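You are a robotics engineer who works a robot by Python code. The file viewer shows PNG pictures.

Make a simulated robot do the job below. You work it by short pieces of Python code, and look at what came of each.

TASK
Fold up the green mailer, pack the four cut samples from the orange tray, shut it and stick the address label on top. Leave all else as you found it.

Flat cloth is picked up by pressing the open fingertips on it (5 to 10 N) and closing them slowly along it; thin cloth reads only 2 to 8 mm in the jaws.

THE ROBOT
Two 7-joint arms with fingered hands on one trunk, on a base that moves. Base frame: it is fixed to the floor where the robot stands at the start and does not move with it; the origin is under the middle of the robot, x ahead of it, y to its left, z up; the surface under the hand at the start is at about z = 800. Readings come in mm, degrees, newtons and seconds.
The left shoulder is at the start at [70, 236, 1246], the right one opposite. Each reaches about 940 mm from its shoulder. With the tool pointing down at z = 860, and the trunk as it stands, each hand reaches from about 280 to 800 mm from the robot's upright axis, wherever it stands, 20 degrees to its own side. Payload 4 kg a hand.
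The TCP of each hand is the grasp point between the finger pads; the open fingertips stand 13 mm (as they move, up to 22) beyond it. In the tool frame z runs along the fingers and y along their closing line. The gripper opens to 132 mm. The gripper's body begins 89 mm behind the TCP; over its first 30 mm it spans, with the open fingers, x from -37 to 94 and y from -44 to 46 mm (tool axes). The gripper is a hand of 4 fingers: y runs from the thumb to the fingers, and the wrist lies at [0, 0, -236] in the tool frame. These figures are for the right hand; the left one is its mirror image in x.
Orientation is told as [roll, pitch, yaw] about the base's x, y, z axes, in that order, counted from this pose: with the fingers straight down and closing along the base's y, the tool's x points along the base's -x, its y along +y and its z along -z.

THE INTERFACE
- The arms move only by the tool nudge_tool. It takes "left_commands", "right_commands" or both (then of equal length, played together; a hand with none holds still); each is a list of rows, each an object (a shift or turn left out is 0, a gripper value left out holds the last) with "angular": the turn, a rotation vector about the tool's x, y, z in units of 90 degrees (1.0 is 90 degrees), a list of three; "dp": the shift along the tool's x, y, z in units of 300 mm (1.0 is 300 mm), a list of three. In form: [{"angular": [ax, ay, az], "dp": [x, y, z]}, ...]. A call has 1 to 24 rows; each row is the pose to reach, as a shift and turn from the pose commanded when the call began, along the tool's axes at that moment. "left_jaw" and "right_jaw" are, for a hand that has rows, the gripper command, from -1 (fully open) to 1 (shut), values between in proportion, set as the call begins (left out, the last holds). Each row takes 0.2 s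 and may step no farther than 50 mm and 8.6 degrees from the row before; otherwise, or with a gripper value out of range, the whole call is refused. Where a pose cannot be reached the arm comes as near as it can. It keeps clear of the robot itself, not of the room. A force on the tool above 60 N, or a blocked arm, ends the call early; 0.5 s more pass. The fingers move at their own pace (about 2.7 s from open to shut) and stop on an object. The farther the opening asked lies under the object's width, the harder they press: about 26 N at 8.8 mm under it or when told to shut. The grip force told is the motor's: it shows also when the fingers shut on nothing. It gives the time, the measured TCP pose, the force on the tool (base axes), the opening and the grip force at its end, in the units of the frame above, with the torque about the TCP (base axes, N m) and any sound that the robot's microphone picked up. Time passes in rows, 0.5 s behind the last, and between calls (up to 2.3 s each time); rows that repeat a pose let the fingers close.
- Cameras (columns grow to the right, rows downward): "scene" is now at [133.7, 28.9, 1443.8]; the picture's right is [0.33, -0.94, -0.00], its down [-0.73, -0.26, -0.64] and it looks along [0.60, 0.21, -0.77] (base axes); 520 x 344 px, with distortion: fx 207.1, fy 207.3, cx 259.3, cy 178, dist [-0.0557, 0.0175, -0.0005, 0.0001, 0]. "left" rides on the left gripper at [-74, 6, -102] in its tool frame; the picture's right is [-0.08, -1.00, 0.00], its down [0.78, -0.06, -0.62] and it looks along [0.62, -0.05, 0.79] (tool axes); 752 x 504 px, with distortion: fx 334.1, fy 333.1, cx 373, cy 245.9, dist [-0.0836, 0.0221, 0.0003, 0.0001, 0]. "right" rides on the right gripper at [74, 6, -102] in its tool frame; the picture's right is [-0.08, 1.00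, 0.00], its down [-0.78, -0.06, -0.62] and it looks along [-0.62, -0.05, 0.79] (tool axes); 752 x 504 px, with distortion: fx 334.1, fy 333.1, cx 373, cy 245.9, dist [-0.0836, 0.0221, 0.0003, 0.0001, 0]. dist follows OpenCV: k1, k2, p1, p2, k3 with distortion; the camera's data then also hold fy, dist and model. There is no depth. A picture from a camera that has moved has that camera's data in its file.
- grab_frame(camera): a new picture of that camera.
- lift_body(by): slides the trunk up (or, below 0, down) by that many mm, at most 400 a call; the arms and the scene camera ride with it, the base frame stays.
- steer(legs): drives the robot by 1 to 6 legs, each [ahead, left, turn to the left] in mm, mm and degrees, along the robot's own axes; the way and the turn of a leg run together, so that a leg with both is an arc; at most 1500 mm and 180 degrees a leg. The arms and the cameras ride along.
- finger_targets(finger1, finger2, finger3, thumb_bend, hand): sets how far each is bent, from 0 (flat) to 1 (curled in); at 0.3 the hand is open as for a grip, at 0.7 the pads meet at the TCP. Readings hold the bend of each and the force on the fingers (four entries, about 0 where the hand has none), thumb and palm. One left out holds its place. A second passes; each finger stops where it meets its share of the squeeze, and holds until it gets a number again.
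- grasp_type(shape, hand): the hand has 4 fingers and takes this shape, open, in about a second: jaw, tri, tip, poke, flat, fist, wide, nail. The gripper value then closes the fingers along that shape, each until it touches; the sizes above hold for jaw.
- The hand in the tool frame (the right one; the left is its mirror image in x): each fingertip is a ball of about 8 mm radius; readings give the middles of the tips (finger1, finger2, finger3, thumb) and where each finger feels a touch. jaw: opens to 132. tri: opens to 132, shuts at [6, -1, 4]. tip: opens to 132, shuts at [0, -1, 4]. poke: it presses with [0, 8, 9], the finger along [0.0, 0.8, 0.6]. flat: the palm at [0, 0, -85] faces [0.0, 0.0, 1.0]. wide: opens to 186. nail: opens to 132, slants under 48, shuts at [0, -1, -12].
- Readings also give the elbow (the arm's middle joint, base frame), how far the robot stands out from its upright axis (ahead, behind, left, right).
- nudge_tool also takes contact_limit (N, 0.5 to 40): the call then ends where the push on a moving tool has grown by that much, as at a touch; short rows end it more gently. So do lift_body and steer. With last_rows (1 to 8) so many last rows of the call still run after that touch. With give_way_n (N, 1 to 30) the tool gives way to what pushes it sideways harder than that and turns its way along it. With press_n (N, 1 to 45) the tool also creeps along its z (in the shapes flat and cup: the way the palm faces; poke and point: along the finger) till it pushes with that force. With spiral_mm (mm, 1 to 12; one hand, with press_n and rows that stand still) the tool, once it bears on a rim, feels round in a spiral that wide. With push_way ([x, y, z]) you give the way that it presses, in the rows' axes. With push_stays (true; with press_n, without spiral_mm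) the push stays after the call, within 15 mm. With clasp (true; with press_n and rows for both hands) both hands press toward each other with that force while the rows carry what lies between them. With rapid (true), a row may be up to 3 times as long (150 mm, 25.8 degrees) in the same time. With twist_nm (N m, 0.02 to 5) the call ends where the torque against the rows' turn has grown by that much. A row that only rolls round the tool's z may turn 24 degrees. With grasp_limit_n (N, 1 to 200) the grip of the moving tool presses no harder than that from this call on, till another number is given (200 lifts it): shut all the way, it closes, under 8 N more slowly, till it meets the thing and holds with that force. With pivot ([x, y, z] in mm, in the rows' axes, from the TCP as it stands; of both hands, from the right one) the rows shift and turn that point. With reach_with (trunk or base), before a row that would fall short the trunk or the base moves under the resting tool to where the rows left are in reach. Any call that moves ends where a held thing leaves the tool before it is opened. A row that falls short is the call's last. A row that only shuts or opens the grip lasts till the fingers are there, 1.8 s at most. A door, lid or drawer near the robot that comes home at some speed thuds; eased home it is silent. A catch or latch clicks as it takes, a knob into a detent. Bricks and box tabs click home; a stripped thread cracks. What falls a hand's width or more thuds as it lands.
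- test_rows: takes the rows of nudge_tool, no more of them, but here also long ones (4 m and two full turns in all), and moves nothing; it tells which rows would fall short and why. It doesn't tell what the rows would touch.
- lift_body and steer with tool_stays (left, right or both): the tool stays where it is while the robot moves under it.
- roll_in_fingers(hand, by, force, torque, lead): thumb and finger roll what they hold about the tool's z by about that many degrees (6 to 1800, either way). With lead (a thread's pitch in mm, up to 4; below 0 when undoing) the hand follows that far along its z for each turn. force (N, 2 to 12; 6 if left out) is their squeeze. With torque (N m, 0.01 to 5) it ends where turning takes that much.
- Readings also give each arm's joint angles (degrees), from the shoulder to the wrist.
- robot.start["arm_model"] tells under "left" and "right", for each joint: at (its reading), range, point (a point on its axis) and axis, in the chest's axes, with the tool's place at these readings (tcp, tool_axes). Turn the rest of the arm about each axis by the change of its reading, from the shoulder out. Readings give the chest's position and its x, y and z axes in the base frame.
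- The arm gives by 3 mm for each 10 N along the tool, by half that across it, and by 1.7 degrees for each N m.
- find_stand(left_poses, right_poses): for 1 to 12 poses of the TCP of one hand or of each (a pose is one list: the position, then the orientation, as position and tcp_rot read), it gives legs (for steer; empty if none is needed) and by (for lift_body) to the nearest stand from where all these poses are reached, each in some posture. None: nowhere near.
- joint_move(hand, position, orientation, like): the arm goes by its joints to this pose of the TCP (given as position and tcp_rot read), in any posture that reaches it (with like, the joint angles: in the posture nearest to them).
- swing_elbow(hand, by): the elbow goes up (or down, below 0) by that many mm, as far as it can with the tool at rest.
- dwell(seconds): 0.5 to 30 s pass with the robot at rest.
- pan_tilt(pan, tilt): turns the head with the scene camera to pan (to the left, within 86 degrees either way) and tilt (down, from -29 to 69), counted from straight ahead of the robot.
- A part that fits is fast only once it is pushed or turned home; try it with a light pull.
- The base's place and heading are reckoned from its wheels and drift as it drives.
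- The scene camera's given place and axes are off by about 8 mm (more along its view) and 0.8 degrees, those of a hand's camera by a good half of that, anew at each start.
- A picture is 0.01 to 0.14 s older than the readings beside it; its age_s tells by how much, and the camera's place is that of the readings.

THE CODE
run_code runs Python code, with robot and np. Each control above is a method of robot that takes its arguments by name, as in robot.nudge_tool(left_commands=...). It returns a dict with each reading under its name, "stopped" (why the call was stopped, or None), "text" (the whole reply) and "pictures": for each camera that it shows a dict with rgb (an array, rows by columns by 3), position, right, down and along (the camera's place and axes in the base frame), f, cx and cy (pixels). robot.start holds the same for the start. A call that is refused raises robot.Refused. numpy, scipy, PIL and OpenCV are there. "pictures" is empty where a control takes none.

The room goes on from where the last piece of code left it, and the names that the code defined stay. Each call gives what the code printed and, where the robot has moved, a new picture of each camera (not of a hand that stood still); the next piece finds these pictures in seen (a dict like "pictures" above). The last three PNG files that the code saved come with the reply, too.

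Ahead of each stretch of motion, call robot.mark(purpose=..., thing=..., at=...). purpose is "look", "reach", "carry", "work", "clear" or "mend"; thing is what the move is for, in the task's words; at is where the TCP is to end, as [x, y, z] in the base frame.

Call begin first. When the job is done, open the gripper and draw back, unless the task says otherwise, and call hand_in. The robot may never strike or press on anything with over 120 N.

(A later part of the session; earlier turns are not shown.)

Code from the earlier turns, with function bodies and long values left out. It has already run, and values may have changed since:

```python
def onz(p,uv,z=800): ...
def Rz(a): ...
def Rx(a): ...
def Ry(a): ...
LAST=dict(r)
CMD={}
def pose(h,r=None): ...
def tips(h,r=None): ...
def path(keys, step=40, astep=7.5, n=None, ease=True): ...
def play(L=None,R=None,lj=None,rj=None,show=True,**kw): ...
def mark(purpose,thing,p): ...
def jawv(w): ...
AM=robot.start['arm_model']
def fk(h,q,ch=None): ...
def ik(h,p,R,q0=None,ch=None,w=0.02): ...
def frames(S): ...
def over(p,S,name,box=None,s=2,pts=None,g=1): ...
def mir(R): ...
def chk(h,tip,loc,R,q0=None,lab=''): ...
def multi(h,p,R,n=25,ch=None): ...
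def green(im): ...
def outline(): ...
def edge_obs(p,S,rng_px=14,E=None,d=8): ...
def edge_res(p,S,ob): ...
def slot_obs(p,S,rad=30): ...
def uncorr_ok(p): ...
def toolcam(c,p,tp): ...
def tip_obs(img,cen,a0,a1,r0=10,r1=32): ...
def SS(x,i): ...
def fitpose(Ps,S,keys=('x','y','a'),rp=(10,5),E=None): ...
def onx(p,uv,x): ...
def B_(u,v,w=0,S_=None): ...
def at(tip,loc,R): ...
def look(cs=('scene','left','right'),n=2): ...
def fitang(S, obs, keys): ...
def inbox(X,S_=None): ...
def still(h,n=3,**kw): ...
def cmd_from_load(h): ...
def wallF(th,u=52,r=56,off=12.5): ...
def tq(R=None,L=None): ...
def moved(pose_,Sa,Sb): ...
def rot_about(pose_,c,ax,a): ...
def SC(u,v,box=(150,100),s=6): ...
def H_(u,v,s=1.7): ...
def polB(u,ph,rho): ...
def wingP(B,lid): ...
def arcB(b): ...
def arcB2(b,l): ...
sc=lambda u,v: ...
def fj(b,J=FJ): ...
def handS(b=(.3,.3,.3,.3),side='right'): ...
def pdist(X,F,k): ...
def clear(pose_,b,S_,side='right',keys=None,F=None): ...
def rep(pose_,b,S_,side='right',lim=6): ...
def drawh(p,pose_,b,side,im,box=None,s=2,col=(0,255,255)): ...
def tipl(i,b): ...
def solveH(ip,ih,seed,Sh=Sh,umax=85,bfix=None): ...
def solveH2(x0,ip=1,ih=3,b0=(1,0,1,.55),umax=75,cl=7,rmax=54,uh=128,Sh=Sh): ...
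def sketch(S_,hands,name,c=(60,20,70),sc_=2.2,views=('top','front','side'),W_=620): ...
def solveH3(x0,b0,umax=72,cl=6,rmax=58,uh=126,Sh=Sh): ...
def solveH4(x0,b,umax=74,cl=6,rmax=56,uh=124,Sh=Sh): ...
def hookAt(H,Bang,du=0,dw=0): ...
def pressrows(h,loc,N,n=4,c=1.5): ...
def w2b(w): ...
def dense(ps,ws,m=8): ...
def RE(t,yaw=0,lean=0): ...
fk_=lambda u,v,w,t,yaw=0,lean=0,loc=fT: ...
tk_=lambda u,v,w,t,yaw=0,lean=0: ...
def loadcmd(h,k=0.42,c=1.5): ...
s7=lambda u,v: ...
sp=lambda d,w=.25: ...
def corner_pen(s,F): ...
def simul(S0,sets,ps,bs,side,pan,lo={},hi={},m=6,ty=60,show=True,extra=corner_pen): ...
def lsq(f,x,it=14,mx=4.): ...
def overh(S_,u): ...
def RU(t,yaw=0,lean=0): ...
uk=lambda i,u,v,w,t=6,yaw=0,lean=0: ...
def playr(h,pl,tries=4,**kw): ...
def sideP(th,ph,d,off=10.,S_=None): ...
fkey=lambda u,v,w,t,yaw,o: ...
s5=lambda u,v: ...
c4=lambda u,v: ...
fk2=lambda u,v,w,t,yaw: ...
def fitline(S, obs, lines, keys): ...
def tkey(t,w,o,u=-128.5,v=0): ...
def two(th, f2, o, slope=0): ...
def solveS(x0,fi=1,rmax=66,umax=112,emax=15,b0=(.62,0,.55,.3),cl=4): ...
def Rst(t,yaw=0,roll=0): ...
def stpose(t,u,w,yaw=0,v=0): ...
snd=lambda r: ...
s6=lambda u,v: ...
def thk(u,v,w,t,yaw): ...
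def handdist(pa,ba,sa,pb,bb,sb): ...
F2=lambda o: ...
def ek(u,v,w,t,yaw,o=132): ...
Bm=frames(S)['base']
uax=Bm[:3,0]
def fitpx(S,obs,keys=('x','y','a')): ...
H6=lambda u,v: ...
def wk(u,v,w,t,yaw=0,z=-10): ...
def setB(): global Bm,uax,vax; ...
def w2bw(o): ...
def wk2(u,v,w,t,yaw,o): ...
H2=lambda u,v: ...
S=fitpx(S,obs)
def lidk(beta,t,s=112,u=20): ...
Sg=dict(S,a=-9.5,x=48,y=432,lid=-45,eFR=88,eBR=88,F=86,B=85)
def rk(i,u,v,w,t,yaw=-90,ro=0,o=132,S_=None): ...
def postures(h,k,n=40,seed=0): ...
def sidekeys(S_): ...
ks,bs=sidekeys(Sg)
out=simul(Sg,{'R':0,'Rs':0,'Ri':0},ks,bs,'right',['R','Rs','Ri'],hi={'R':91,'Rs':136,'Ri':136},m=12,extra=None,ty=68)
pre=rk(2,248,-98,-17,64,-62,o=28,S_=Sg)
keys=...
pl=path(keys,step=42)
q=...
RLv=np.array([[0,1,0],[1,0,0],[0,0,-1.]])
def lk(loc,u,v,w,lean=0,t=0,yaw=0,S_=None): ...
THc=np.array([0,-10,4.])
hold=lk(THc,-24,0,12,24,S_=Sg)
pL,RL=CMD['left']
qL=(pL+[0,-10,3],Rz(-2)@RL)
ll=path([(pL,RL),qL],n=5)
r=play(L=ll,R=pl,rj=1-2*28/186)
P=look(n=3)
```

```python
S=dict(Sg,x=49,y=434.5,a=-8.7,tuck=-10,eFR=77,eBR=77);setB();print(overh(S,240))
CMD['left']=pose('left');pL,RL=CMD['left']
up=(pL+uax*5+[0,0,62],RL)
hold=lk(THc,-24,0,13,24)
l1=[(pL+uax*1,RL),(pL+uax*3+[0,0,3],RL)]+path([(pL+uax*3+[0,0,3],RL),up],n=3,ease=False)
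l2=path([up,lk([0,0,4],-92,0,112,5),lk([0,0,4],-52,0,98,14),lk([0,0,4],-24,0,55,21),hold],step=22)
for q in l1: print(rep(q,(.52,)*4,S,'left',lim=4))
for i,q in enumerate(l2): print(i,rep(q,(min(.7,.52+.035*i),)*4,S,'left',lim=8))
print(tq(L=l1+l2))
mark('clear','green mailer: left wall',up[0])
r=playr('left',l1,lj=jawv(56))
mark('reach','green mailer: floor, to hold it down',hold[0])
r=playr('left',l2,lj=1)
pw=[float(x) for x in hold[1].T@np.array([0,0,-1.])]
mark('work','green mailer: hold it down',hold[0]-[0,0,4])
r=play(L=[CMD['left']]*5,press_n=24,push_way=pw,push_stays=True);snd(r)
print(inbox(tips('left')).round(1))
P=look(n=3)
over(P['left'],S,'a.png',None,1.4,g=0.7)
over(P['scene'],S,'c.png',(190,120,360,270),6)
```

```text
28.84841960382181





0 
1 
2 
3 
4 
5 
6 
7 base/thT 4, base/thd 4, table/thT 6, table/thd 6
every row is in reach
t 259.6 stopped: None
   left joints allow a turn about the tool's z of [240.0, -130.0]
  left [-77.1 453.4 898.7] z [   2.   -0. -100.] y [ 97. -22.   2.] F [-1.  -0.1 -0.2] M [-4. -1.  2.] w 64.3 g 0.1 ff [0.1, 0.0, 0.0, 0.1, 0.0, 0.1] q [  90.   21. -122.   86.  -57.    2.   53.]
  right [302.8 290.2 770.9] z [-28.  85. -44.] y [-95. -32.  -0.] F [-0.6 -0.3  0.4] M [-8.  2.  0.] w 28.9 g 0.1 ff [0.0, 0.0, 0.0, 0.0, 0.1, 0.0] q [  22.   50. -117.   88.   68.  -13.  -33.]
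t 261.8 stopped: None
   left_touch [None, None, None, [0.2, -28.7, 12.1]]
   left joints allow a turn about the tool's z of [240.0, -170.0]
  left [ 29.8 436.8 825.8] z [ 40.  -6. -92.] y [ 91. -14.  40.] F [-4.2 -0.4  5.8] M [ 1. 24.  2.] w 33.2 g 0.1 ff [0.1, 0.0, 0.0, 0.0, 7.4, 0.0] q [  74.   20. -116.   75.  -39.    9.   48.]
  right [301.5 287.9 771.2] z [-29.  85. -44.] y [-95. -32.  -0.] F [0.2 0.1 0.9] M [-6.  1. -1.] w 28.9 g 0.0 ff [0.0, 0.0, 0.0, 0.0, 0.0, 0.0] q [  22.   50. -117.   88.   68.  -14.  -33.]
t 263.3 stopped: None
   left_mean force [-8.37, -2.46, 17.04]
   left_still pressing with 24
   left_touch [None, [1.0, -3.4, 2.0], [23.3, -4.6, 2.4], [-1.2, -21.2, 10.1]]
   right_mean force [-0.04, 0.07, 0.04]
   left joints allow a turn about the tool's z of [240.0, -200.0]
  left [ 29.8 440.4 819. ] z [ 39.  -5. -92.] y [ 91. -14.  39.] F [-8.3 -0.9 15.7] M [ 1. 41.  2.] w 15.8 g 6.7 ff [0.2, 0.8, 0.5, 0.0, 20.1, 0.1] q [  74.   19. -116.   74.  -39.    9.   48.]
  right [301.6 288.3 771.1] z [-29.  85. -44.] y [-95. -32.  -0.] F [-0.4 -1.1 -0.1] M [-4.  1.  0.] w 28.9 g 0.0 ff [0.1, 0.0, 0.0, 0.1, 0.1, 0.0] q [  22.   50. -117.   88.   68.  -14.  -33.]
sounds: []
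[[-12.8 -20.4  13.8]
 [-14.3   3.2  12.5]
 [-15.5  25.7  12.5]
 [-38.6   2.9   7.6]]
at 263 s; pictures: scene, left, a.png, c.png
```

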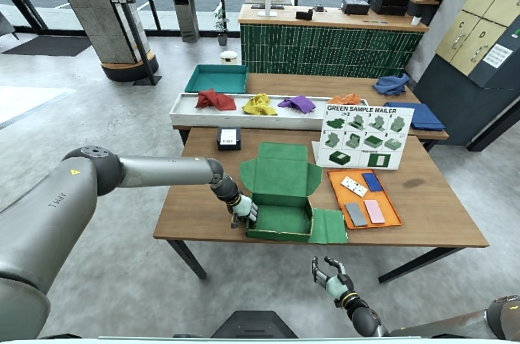

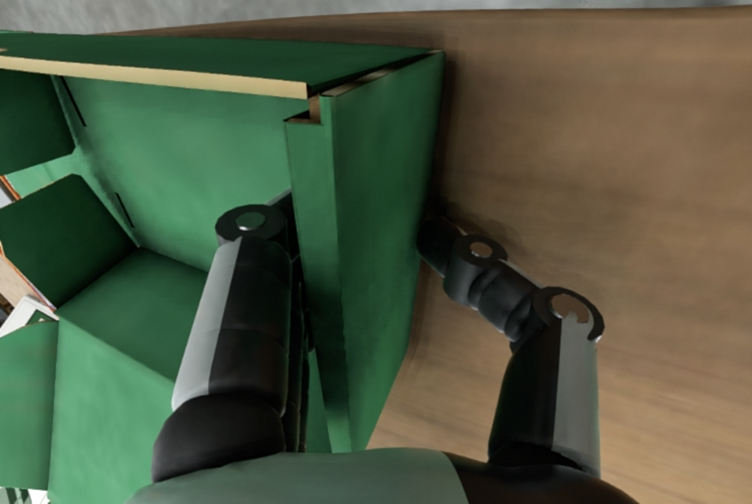

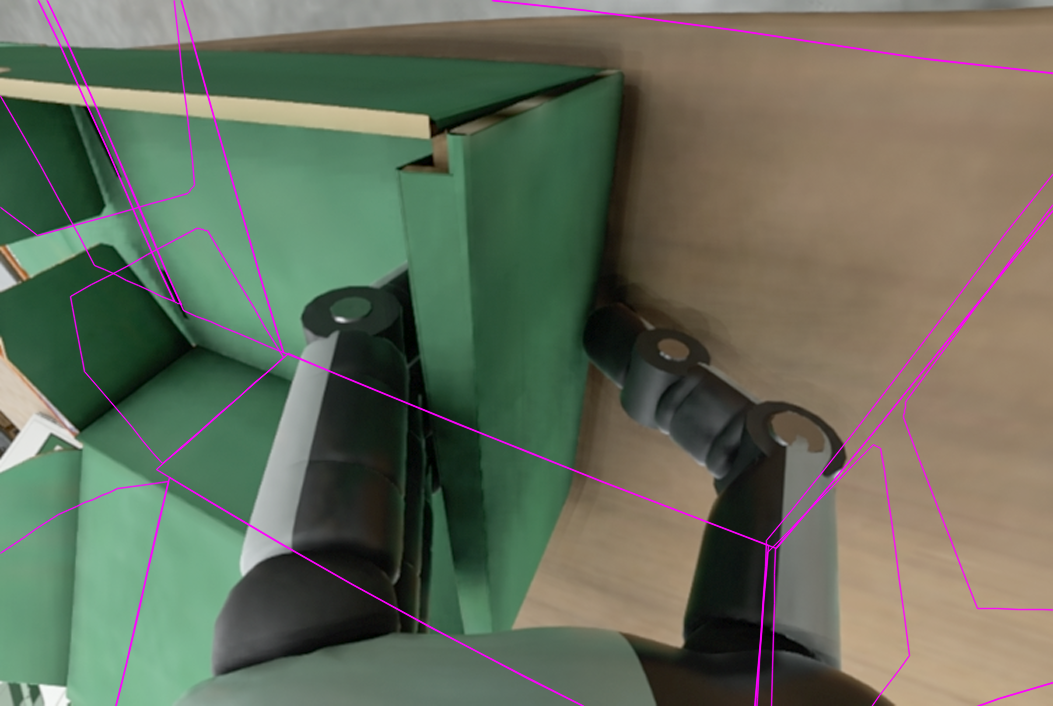

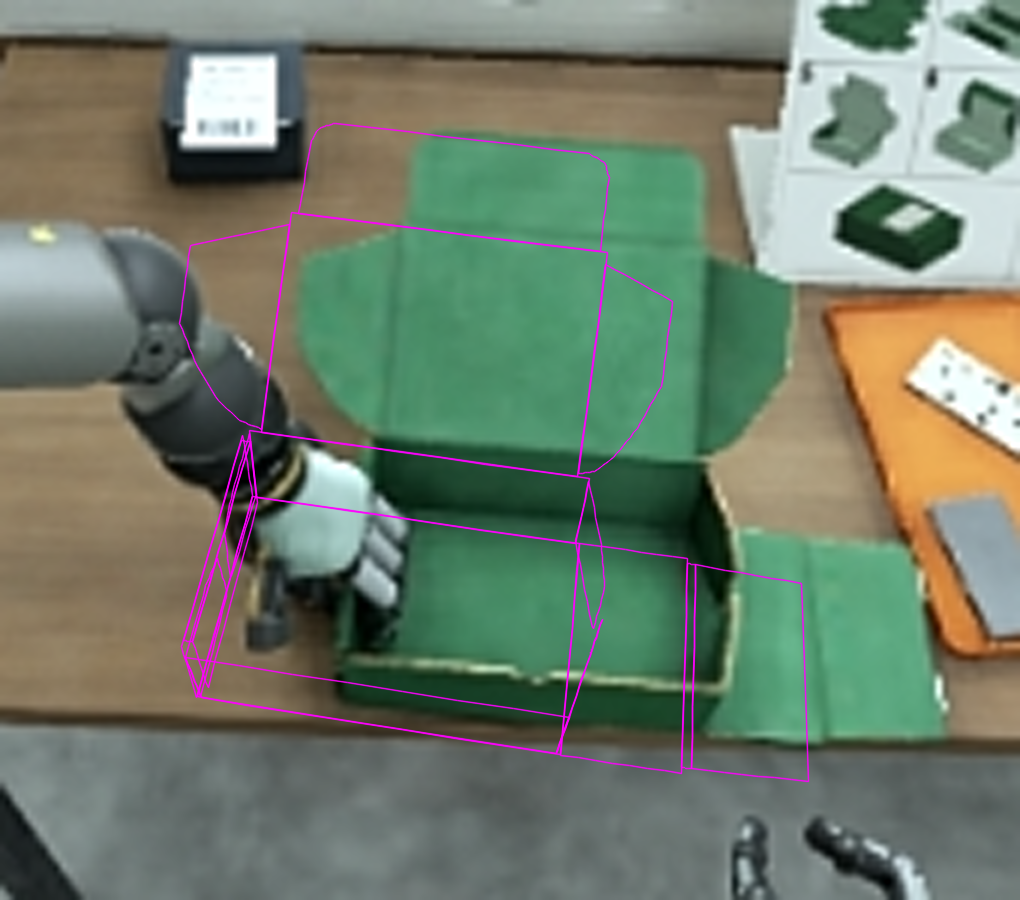

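```python
ps=P['scene'];pl_=P['left']
SC6=lambda u,v,b=(190,120),s=6:np.array([(u+.5)/s-.5+b[0],(v+.5)/s-.5+b[1]])
H4=lambda u,v:np.array([u,v])/1.4-0.14
for nm,a,b in (('back-left',(803,297),(826,307)),('front-left',(878,636),(946,645)),('grey',(880,494),(928,500)),('terr',(920,337),(945,339))):
    print(nm,onz(ps,SC6(*a),815).round(),onz(ps,SC6(*b),815).round())
obs=[(ps,'base',(276,-71),SC6(947,737)),(ps,'base',(276,71),SC6(910,546)),(ps,'base',(196,-78),SC6(826,742)),(ps,'B',(116,153),SC6(708,461)),(ps,'B',(-116,153),SC6(372,436)),(pl_,'base',(-119,-78),H4(622,72)),(pl_,'base',(116,77),H4(193,348))]
S=fitpx(dict(S,x=140,y=445,a=-3),obs);setB()
print(inbox(tips('left')).round(1))
over(ps,S,'c.png',(190,120,430,270),5)
over(pl_,S,'a.png',None,1.4,g=0.7)
```

```text
back-left [[380. 719. 815.]] [[397. 708. 815.]]
front-left [[374. 417. 815.]] [[419. 411. 815.]]
grey [[401. 530. 815.]] [[435. 525. 815.]]
terr [[468. 678. 815.]] [[488. 676. 815.]]
{'x': 137.4, 'y': 440.8, 'a': -4.9} [-0.3  1.2  0.3  1.  -0.4  0.4  0.4  0.  -0.5 -0.6 -0.7  0.2  3.5 -2.1]
[[-101.7  -33.4   13.8]
 [-101.6   -9.7   12.5]
 [-101.3   12.8   12.5]
 [-125.9   -8.4    7.6]]
at 263 s; pictures: c.png, a.png
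```

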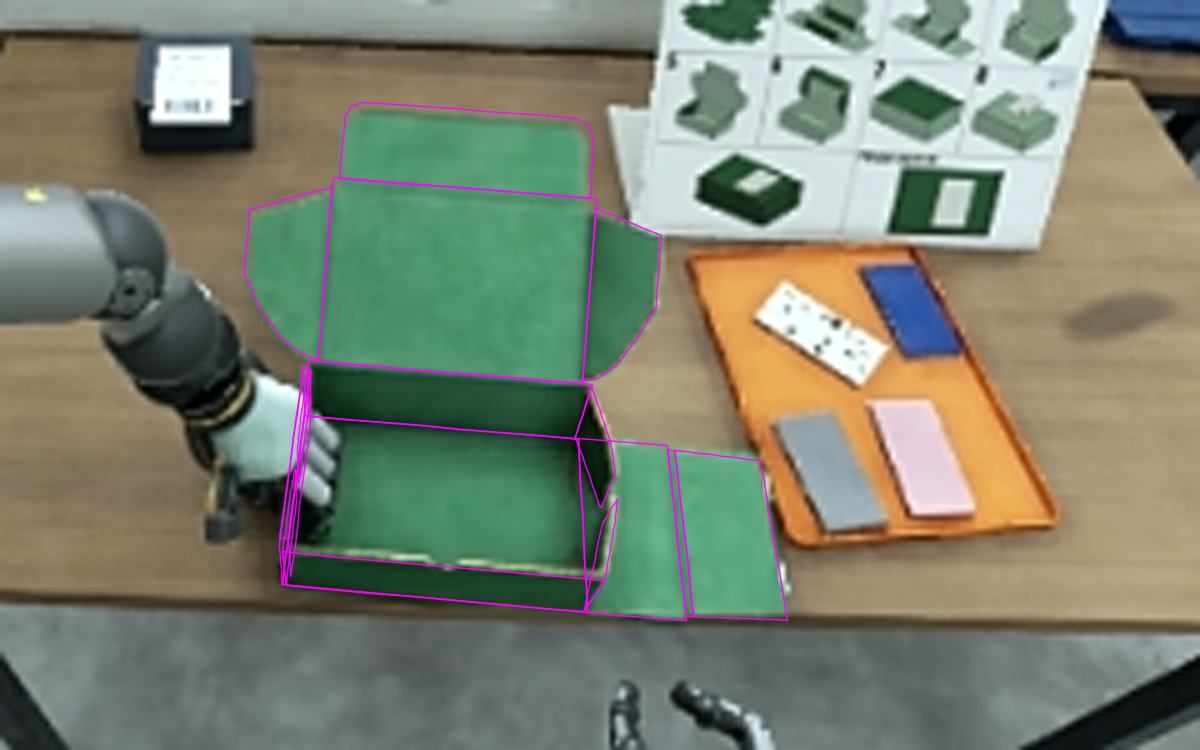

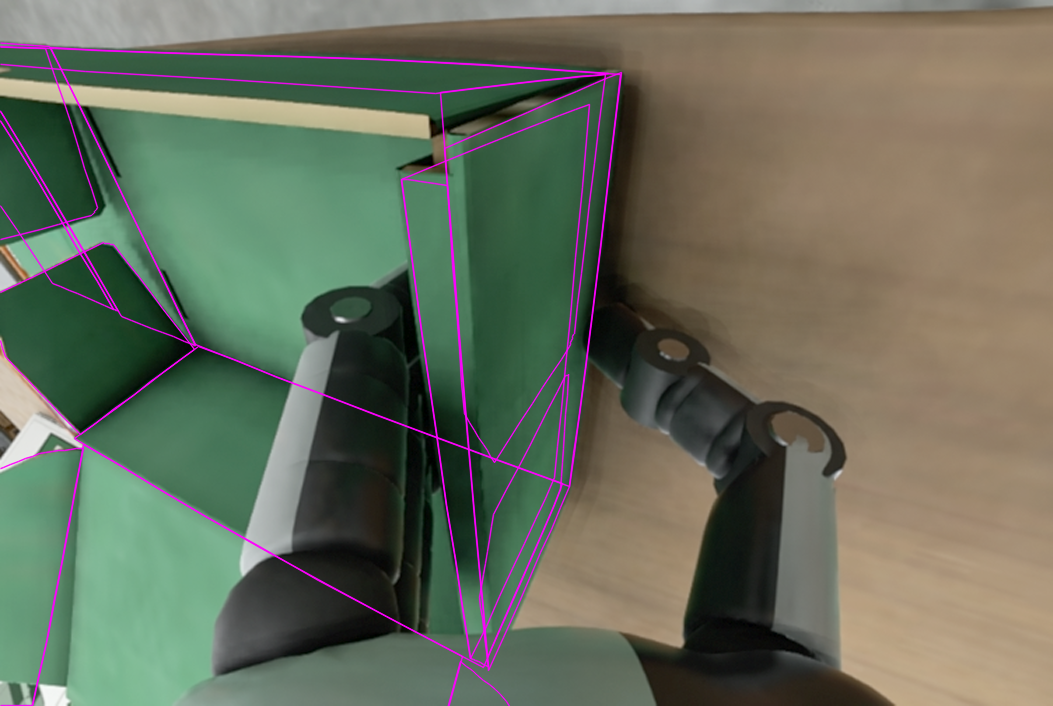

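```python
pm,Rm=pose('left');CMD['left']=loadcmd('left')
c=B_(-114,-9,10);loc=Rm.T@(c-pm)
Sg=dict(S,x=60,y=433.5,a=-9.3);print(overh(Sg,240))
k1=(pm+[0,0,4],Rm)
k2=at(B_(-114,-9,15,Sg),loc,Rz(-12)@Ry(-10)@RLv)
pl=path([CMD['left'],k1],n=2,ease=False)+path([k1,k2],n=7)
mark('mend','green mailer: back to the table edge',k2[0])
r=playr('left',pl,grasp_limit_n=20);snd(r)
print(inbox(tips('left'),Sg).round(1))
P=look(n=3)
over(P['left'],Sg,'a.png',None,1.4,g=0.7)
over(P['scene'],Sg,'c.png',(190,120,360,270),6)
```

```text
31.936651535187423
t 265.5 stopped: None
   left_touch [[-22.3, -2.0, 3.4], [0.2, -5.5, 3.5], [22.9, -5.8, 4.0], [0.3, -13.5, 3.4]]
   left joints allow a turn about the tool's z of [230.0, -150.0]
  left [-46.6 436.6 823.9] z [ 17.  -5. -98.] y [ 96. -21.  18.] F [ 0.5 -0.2 -0.6] M [-6. -7. -2.] w 8.4 g 19.8 ff [4.9, 5.4, 5.4, 0.0, 15.7, 0.0] q [  78.   21. -120.   78.  -48.    3.   47.]
  right [301.8 288.3 771. ] z [-29.  85. -44.] y [-95. -32.   0.] F [-0.4 -0.   1. ] M [ 5.  1. -5.] w 28.9 g 0.1 ff [0.0, 0.0, 0.0, 0.1, 0.0, 0.0] q [  22.   50. -118.   88.   68.  -14.  -33.]
sounds: []
[[-103.   -37.4   16.7]
 [-103.6  -14.7   16.1]
 [-103.5    9.    15. ]
 [-124.6  -13.5   15.3]]
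at 265 s; pictures: scene, left, a.png, c.png
```

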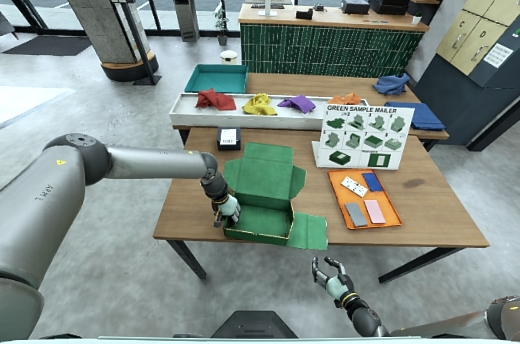

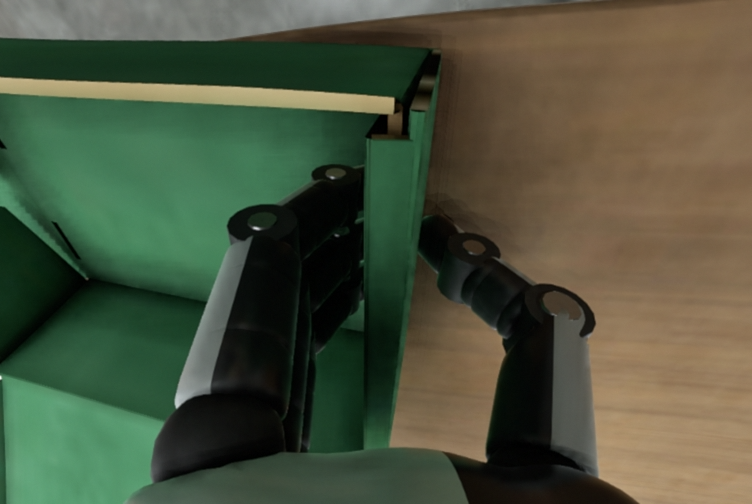

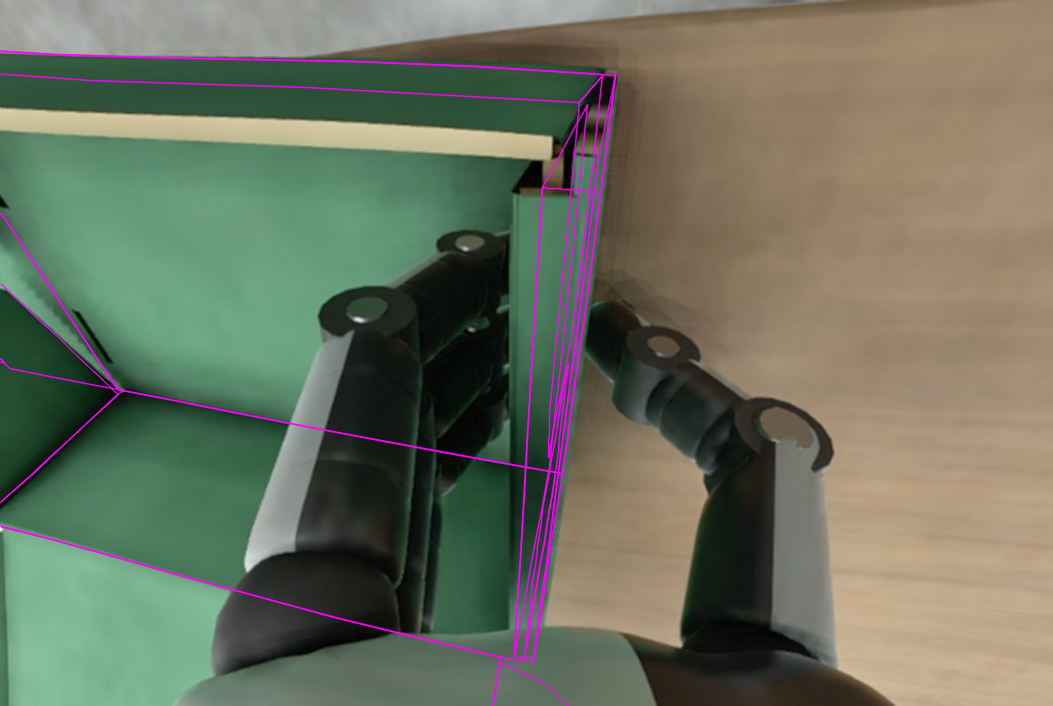

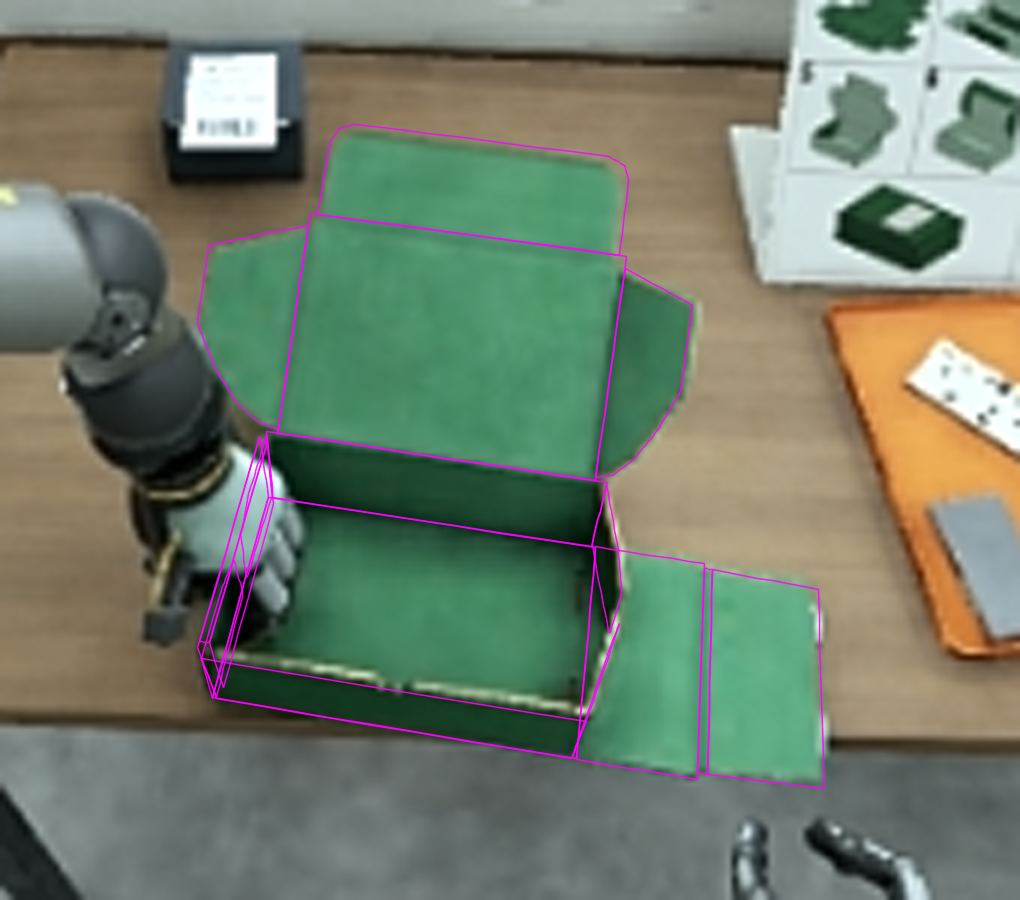

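```python
S=dict(Sg,F=88);setB()
CMD['left']=pose('left');pL,RL=CMD['left']
q=(pL+uax*3+[0,0,1],RL)
mark('clear','green mailer: left wall',q[0])
r=play(L=[(pL+[0,0,-1.5],RL)]*3+[(pL+uax*1.5,RL),q],lj=jawv(56));snd(r)
print(r['left_fingertips'],inbox(tips('left')).round(1))
P=look(n=3)
over(P['left'],S,'a.png',None,1.4,g=0.7)
over(P['scene'],S,'c.png',(190,120,360,270),6)
```

```text
t 266.9 stopped: None
   left joints allow a turn about the tool's z of [230.0, -150.0]
  left [-45.6 437.7 825.1] z [ 17.  -5. -98.] y [ 96. -20.  18.] F [0.1 0.4 0.5] M [-4.  0.  3.] w 52.9 g 0.0 ff [0.0, 0.0, 0.0, 0.0, 0.0, 0.0] q [  79.   21. -120.   78.  -47.    4.   47.]
  right [301.9 288.2 771. ] z [-28.  85. -44.] y [-95. -32.  -0.] F [-0.9  0.2  0.2] M [ 4. -2. -4.] w 28.9 g 0.0 ff [0.0, 0.0, 0.0, 0.0, 0.1, 0.1] q [  22.   50. -117.   88.   68.  -13.  -33.]
sounds: []
[[-23.1, 29.5, 4.7], [0.0, 29.4, 5.1], [23.0, 26.5, 5.7], [0.0, -41.4, 2.8]] [[ -76.2  -37.4   22.4]
 [ -75.1  -14.3   21.8]
 [ -76.8    8.8   20.5]
 [-145.1  -11.1   11.5]]
at 267 s; pictures: scene, left, a.png, c.png
```

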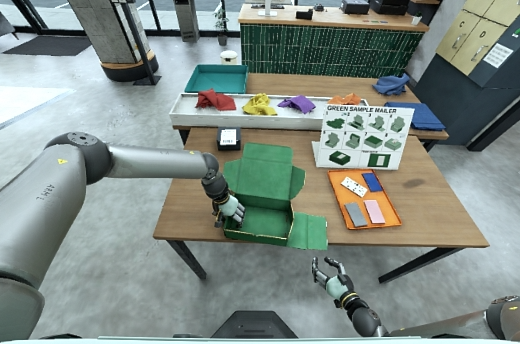

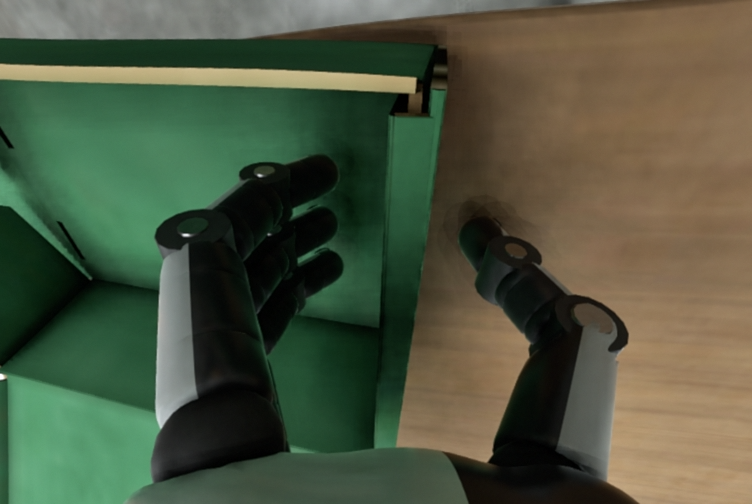

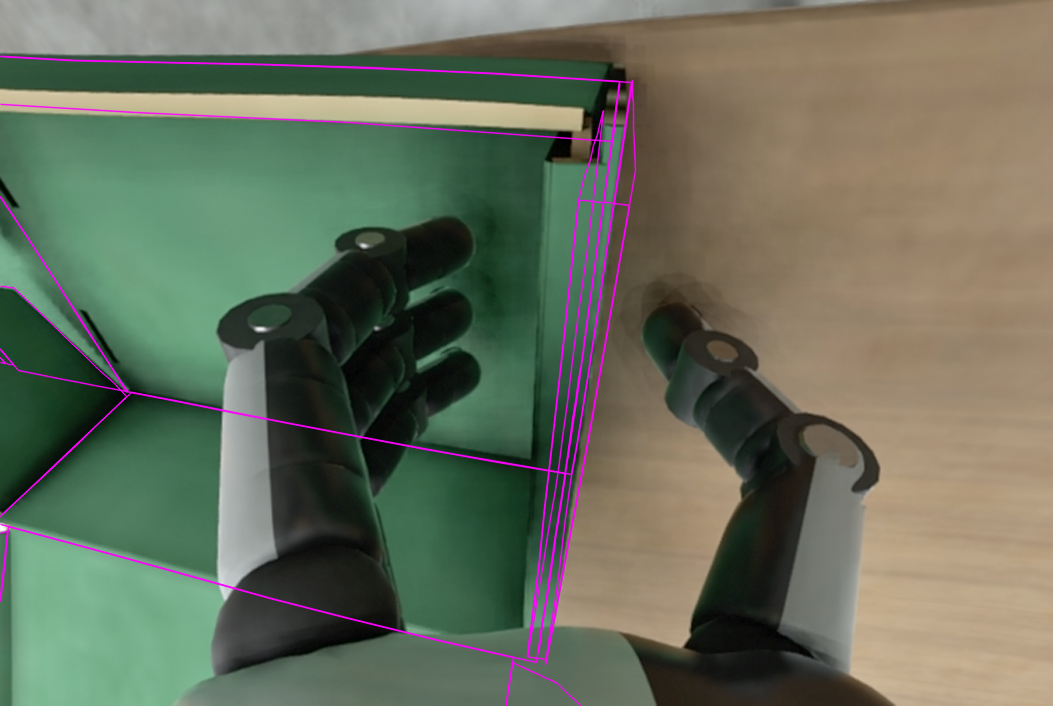

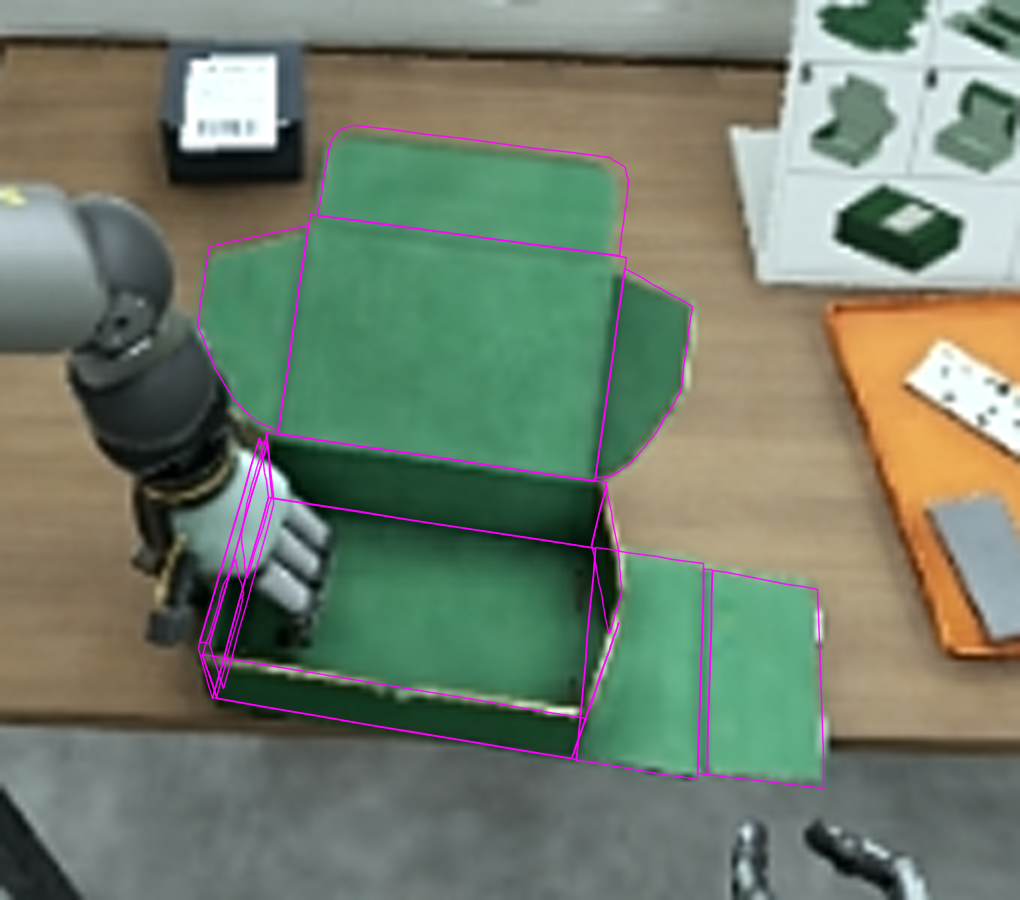

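```python
pL,RL=CMD['left']
up=(pL+[0,0,88]+uax*6,RL)
mark('clear','green mailer: left wall',up[0])
r=playr('left',path([(pL,RL),up],n=4));snd(r)
print(inbox(tips('left')).round(1))
P=look(('scene','left'),n=3)
over(P['left'],S,'a.png',None,1.4,g=0.7)
```

```text
t 268.2 stopped: None
   left joints allow a turn about the tool's z of [240.0, -130.0]
  left [-37.6 435.3 912.2] z [ 17.  -4. -98.] y [ 96. -20.  18.] F [-0.2  0.3  0.2] M [-2.  0.  1.] w 56.4 g 0.1 ff [0.0, 0.1, 0.0, 0.1, 0.0, 0.0] q [  88.   24. -117.   90.  -54.    5.   54.]
  right [301.8 288.2 770.7] z [-28.  85. -44.] y [-95. -32.   0.] F [0.3 0.9 0.2] M [ 1. -2.  0.] w 28.9 g 0.0 ff [0.0, 0.0, 0.0, 0.0, 0.0, 0.1] q [  22.   50. -119.   88.   68.  -14.  -32.]
sounds: []
[[ -62.3  -39.1  109.6]
 [ -60.1  -15.7  109.9]
 [ -58.4    7.5  110.4]
 [-133.9  -12.6   97.4]]
at 268 s; pictures: scene, left, a.png
```

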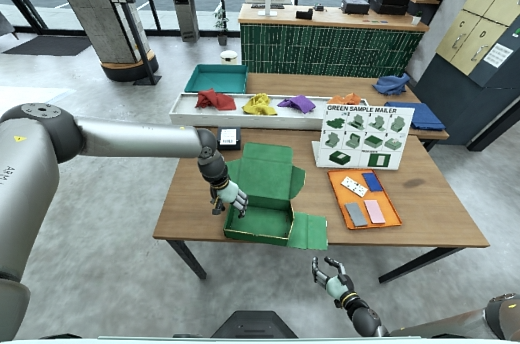

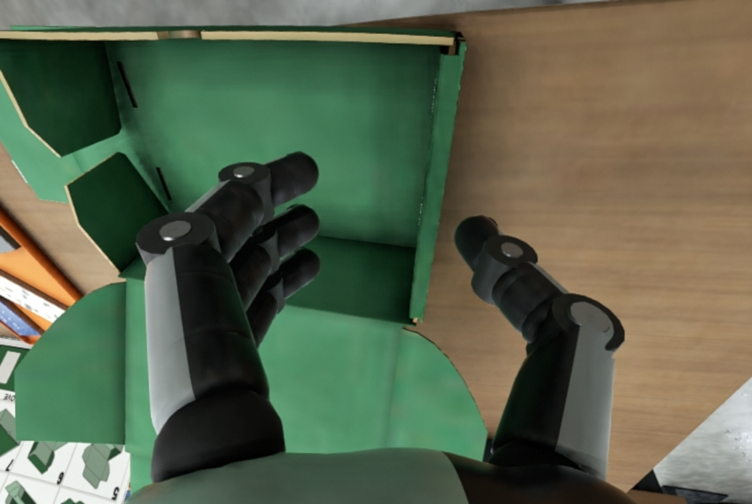

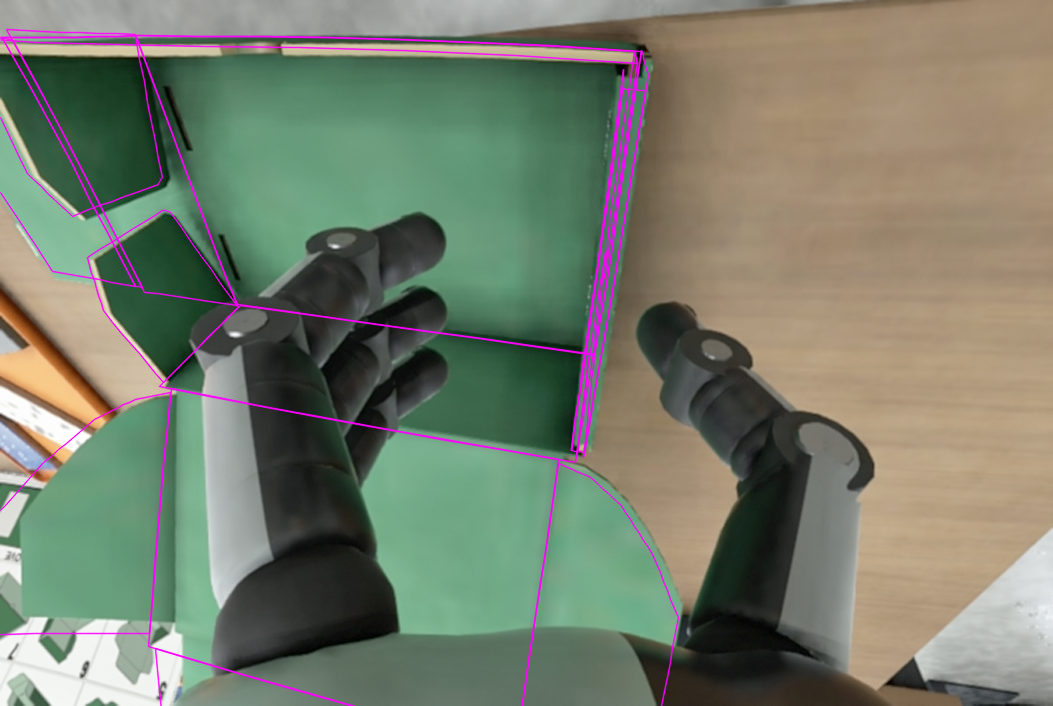

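```python
hold=lk(THc,-24,0,14,24)
l2=path([CMD['left'],lk([0,0,4],-55,-6,98,15),lk([0,0,4],-22,0,58,21),hold],step=20)
for i,q in enumerate(l2): print(i,rep(q,(min(.7,.52+.03*i),)*4,S,'left',lim=8))
mark('reach','green mailer: floor, to hold it down',hold[0])
r=playr('left',l2,lj=1,grasp_limit_n=200)
pw=[float(x) for x in hold[1].T@np.array([0,0,-1.])]
mark('work','green mailer: hold it down',hold[0]-[0,0,5])
r=play(L=[CMD['left']]*5,press_n=24,push_way=pw,push_stays=True);snd(r)
print(inbox(tips('left')).round(1))
P=look(n=3)
over(P['left'],S,'a.png',None,1.4,g=0.7)
over(P['right'],S,'b.png',None,1.4,g=0.7)
over(P['scene'],S,'c.png',(190,120,360,270),6)
```

```text
0 Ls/thT 8
1 
2 
3 
4 
5 
6 base/thT 5, base/thd 5, table/thT 7, table/thd 7
t 270.1 stopped: None
   left joints allow a turn about the tool's z of [240.0, -190.0]
  left [ 43.  437.3 823. ] z [ 40.  -6. -91.] y [ 90. -15.  41.] F [-0.6 -0.3  0. ] M [-1. -2. -1.] w 8.2 g 0.0 ff [0.1, 0.0, 0.0, 0.1, 0.0, 0.1] q [  74.   18. -115.   74.  -38.    9.   48.]
  right [301.8 288.3 770.9] z [-28.  85. -44.] y [-95. -32.   0.] F [ 0.1 -0.3  0.4] M [-0. -1.  0.] w 28.9 g 0.1 ff [0.0, 0.0, 0.1, 0.0, 0.0, 0.0] q [  22.   50. -119.   88.   68.  -14.  -32.]
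t 271.6 stopped: None
   left_mean force [1.14, -1.28, 11.38]
   left_still pressing with 24
   left_touch [[-24.3, -10.1, 8.4], None, [22.2, -10.8, 6.6], None]
   right_mean force [0.32, -0.3, 0.05]
   left joints allow a turn about the tool's z of [240.0, -200.0]
  left [ 48.  436.5 813.4] z [ 41.  -6. -91.] y [ 90. -15.  41.] F [ 3.8 -4.1 21.7] M [-14.  16.   6.] w 0.0 g 25.9 ff [13.4, 0.1, 8.2, 0.1, 0.2, 0.0] q [  72.   17. -115.   71.  -38.   10.   47.]
  right [303.  288.  770.7] z [-28.  85. -44.] y [-95. -32.  -0.] F [ 0.1 -0.1  0.8] M [ 3.  2. -3.] w 28.9 g 0.1 ff [0.1, 0.0, 0.1, 0.0, 0.0, 0.0] q [  22.   50. -119.   88.   68.  -14.  -32.]
sounds: []
[[-18.8 -21.7   8. ]
 [  0.5   0.5   7.9]
 [-19.   23.9   8. ]
 [-12.5   1.4  10. ]]
at 272 s; pictures: scene, left, a.png, b.png, c.png
```

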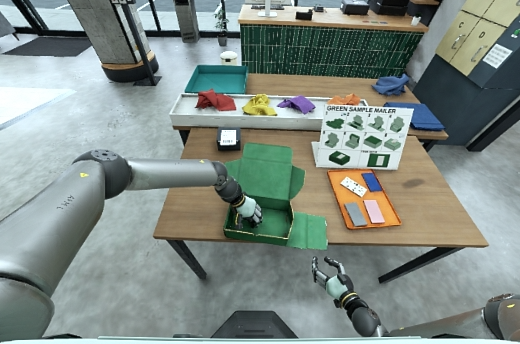

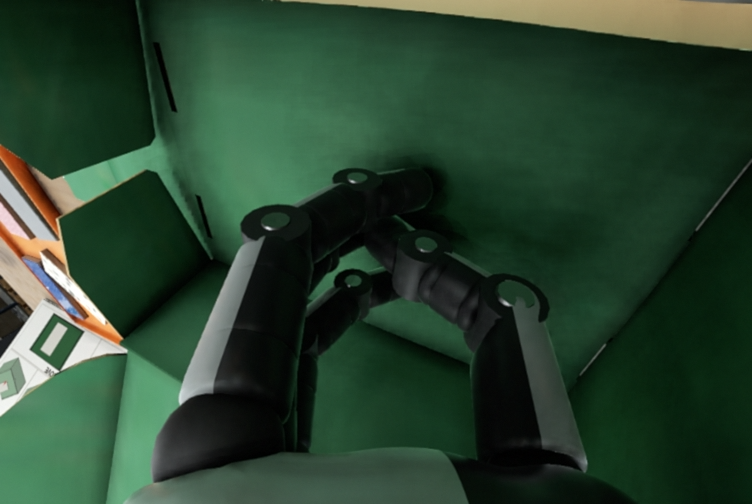

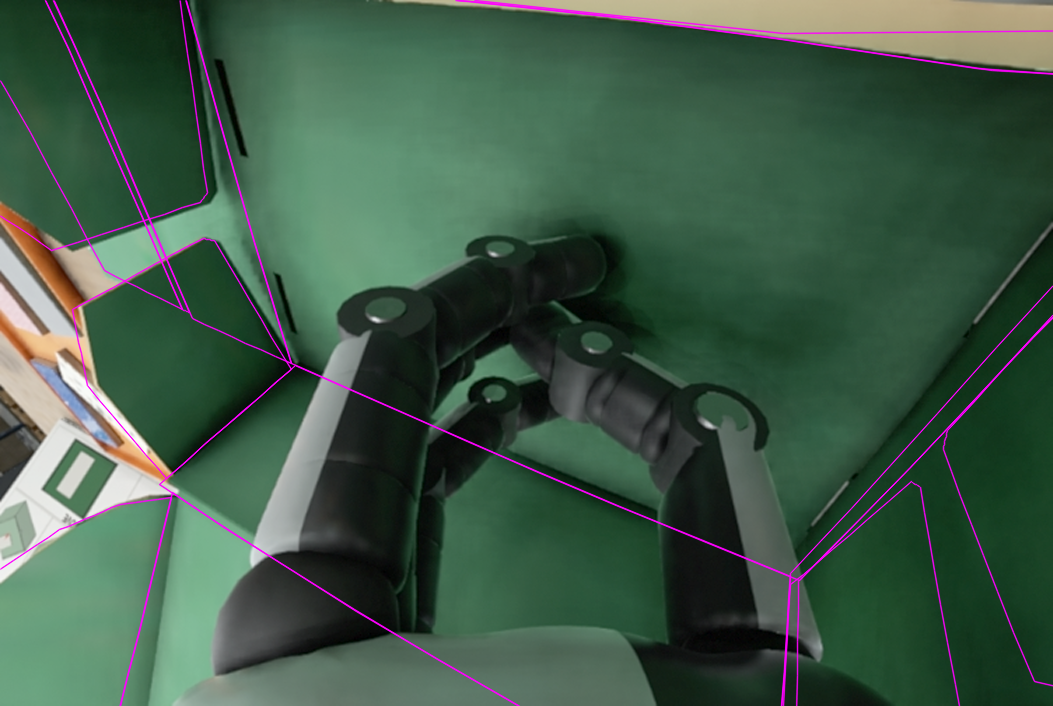

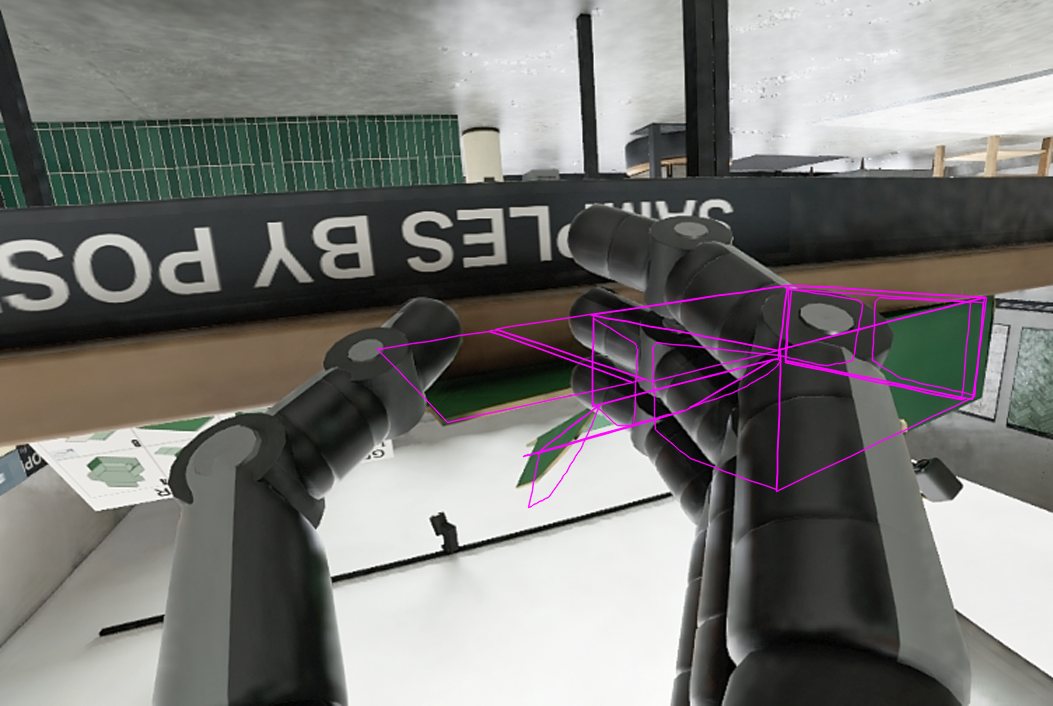

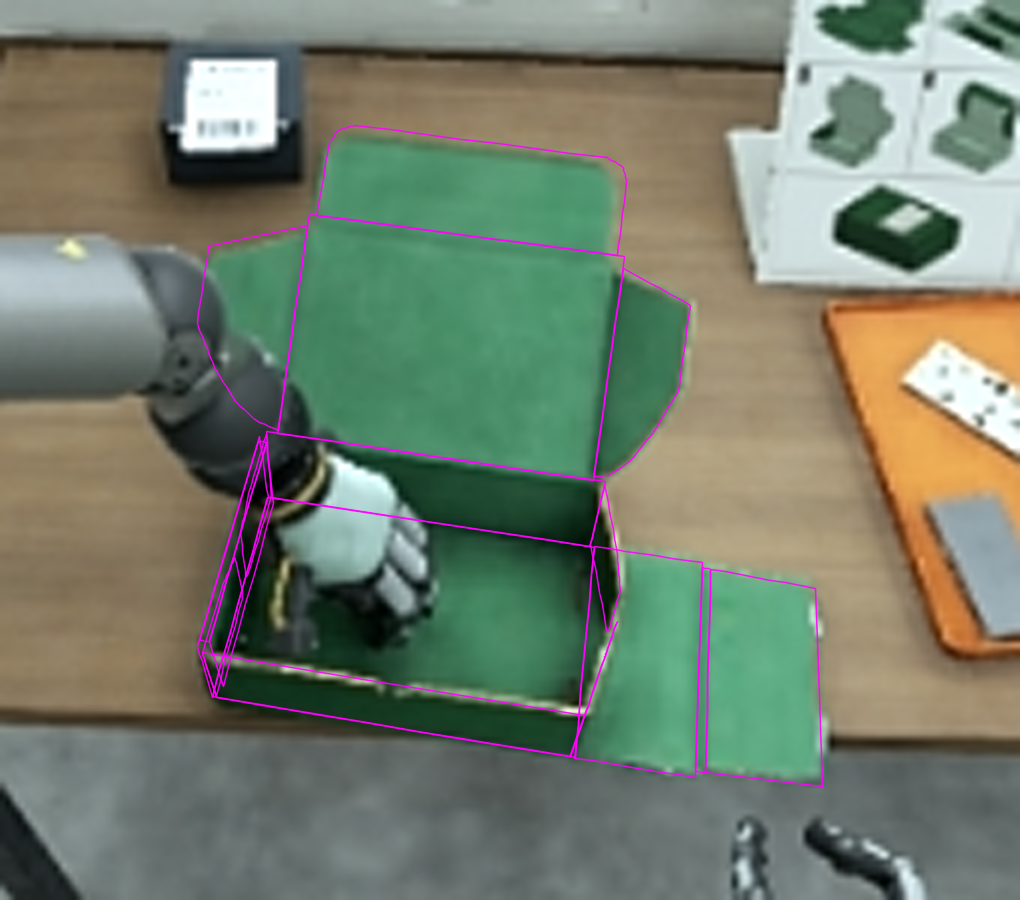

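```python
S.update(x=59,y=433);setB()
ks,bs=sidekeys(S)
CMD['right']=pose('right')
print(inbox(tips('right')).round(1))
p1=path([CMD['right'],rk(2,242,-74,-21,64,-62,o=28),rk(2,239,-63,-8,64,-62,o=28)]+ks[1:4],step=22)
print(len(p1),tq(R=p1))
for q in p1[:4]: print(rep(q,(bs[0],)*4,S,lim=12))
mark('work','green mailer: fold right side wall up',p1[-1][0])
r=playr('right',p1);snd(r)
print(inbox(tips('right')).round(1))
P=look(n=3)
S1=dict(S,R=43,Rs=22,Ri=21,eFR=84,eBR=84)
over(P['left'],S1,'a.png',(0,0,400,400),2.5,g=0.7)
over(P['right'],S1,'b.png',None,1.4,g=0.7)
over(P['scene'],S1,'c.png',(190,120,360,270),6)
```

```text
[[ 246.7 -118.9  -55.8]
 [ 242.3 -109.9  -34.9]
 [ 236.8 -100.6  -14.7]
 [ 282.5  -90.9  -33.6]]
8 every row is in reach

Ri/f3T 5, Ri/f3d 2
Ri/f2T 3, Ri/f2d 2, Ri/f3T -2, Ri/f3d -0, Ri/thT 6, Ri/thd 9, table/thT 8, table/thd 10
Ri/f1T 2, Ri/f1d 5, Ri/f2T 2, Ri/f2d 5, Ri/thT 5, Ri/thd 11
t 274.3 stopped: None
   left_still pressing with 24
   left_touch [[-24.2, -9.7, 6.5], None, [22.0, -10.5, 6.8], None]
   right_touch [None, None, [-26.5, 57.6, -41.1], None]
   right joints allow a turn about the tool's z of [200.0, -150.0]
  left [ 47.9 437.1 814.6] z [ 41.  -6. -91.] y [ 90. -15.  41.] F [ 3.1 -3.4 22.5] M [-16.  12.   6.] w 0.0 g 25.9 ff [14.0, 0.0, 8.1, 0.0, 0.0, 0.0] q [  72.   17. -115.   71.  -38.   10.   47.]
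  right [276.  368.8 879.6] z [-23.  82. -53.] y [-97. -19.  13.] F [1.8 0.6 0.1] M [-2.  4.  9.] w 28.8 g 0.1 ff [0.1, 0.1, 1.0, 0.0, 0.0, 0.0] q [  38.   61. -113.  114.   50.  -31.  -28.]
sounds: []
[[203.4 -44.2  56.9]
 [201.9 -31.9  76.5]
 [200.7 -20.2  96.1]
 [244.  -18.2  72.1]]
at 274 s; pictures: scene, right, a.png, b.png, c.png
```

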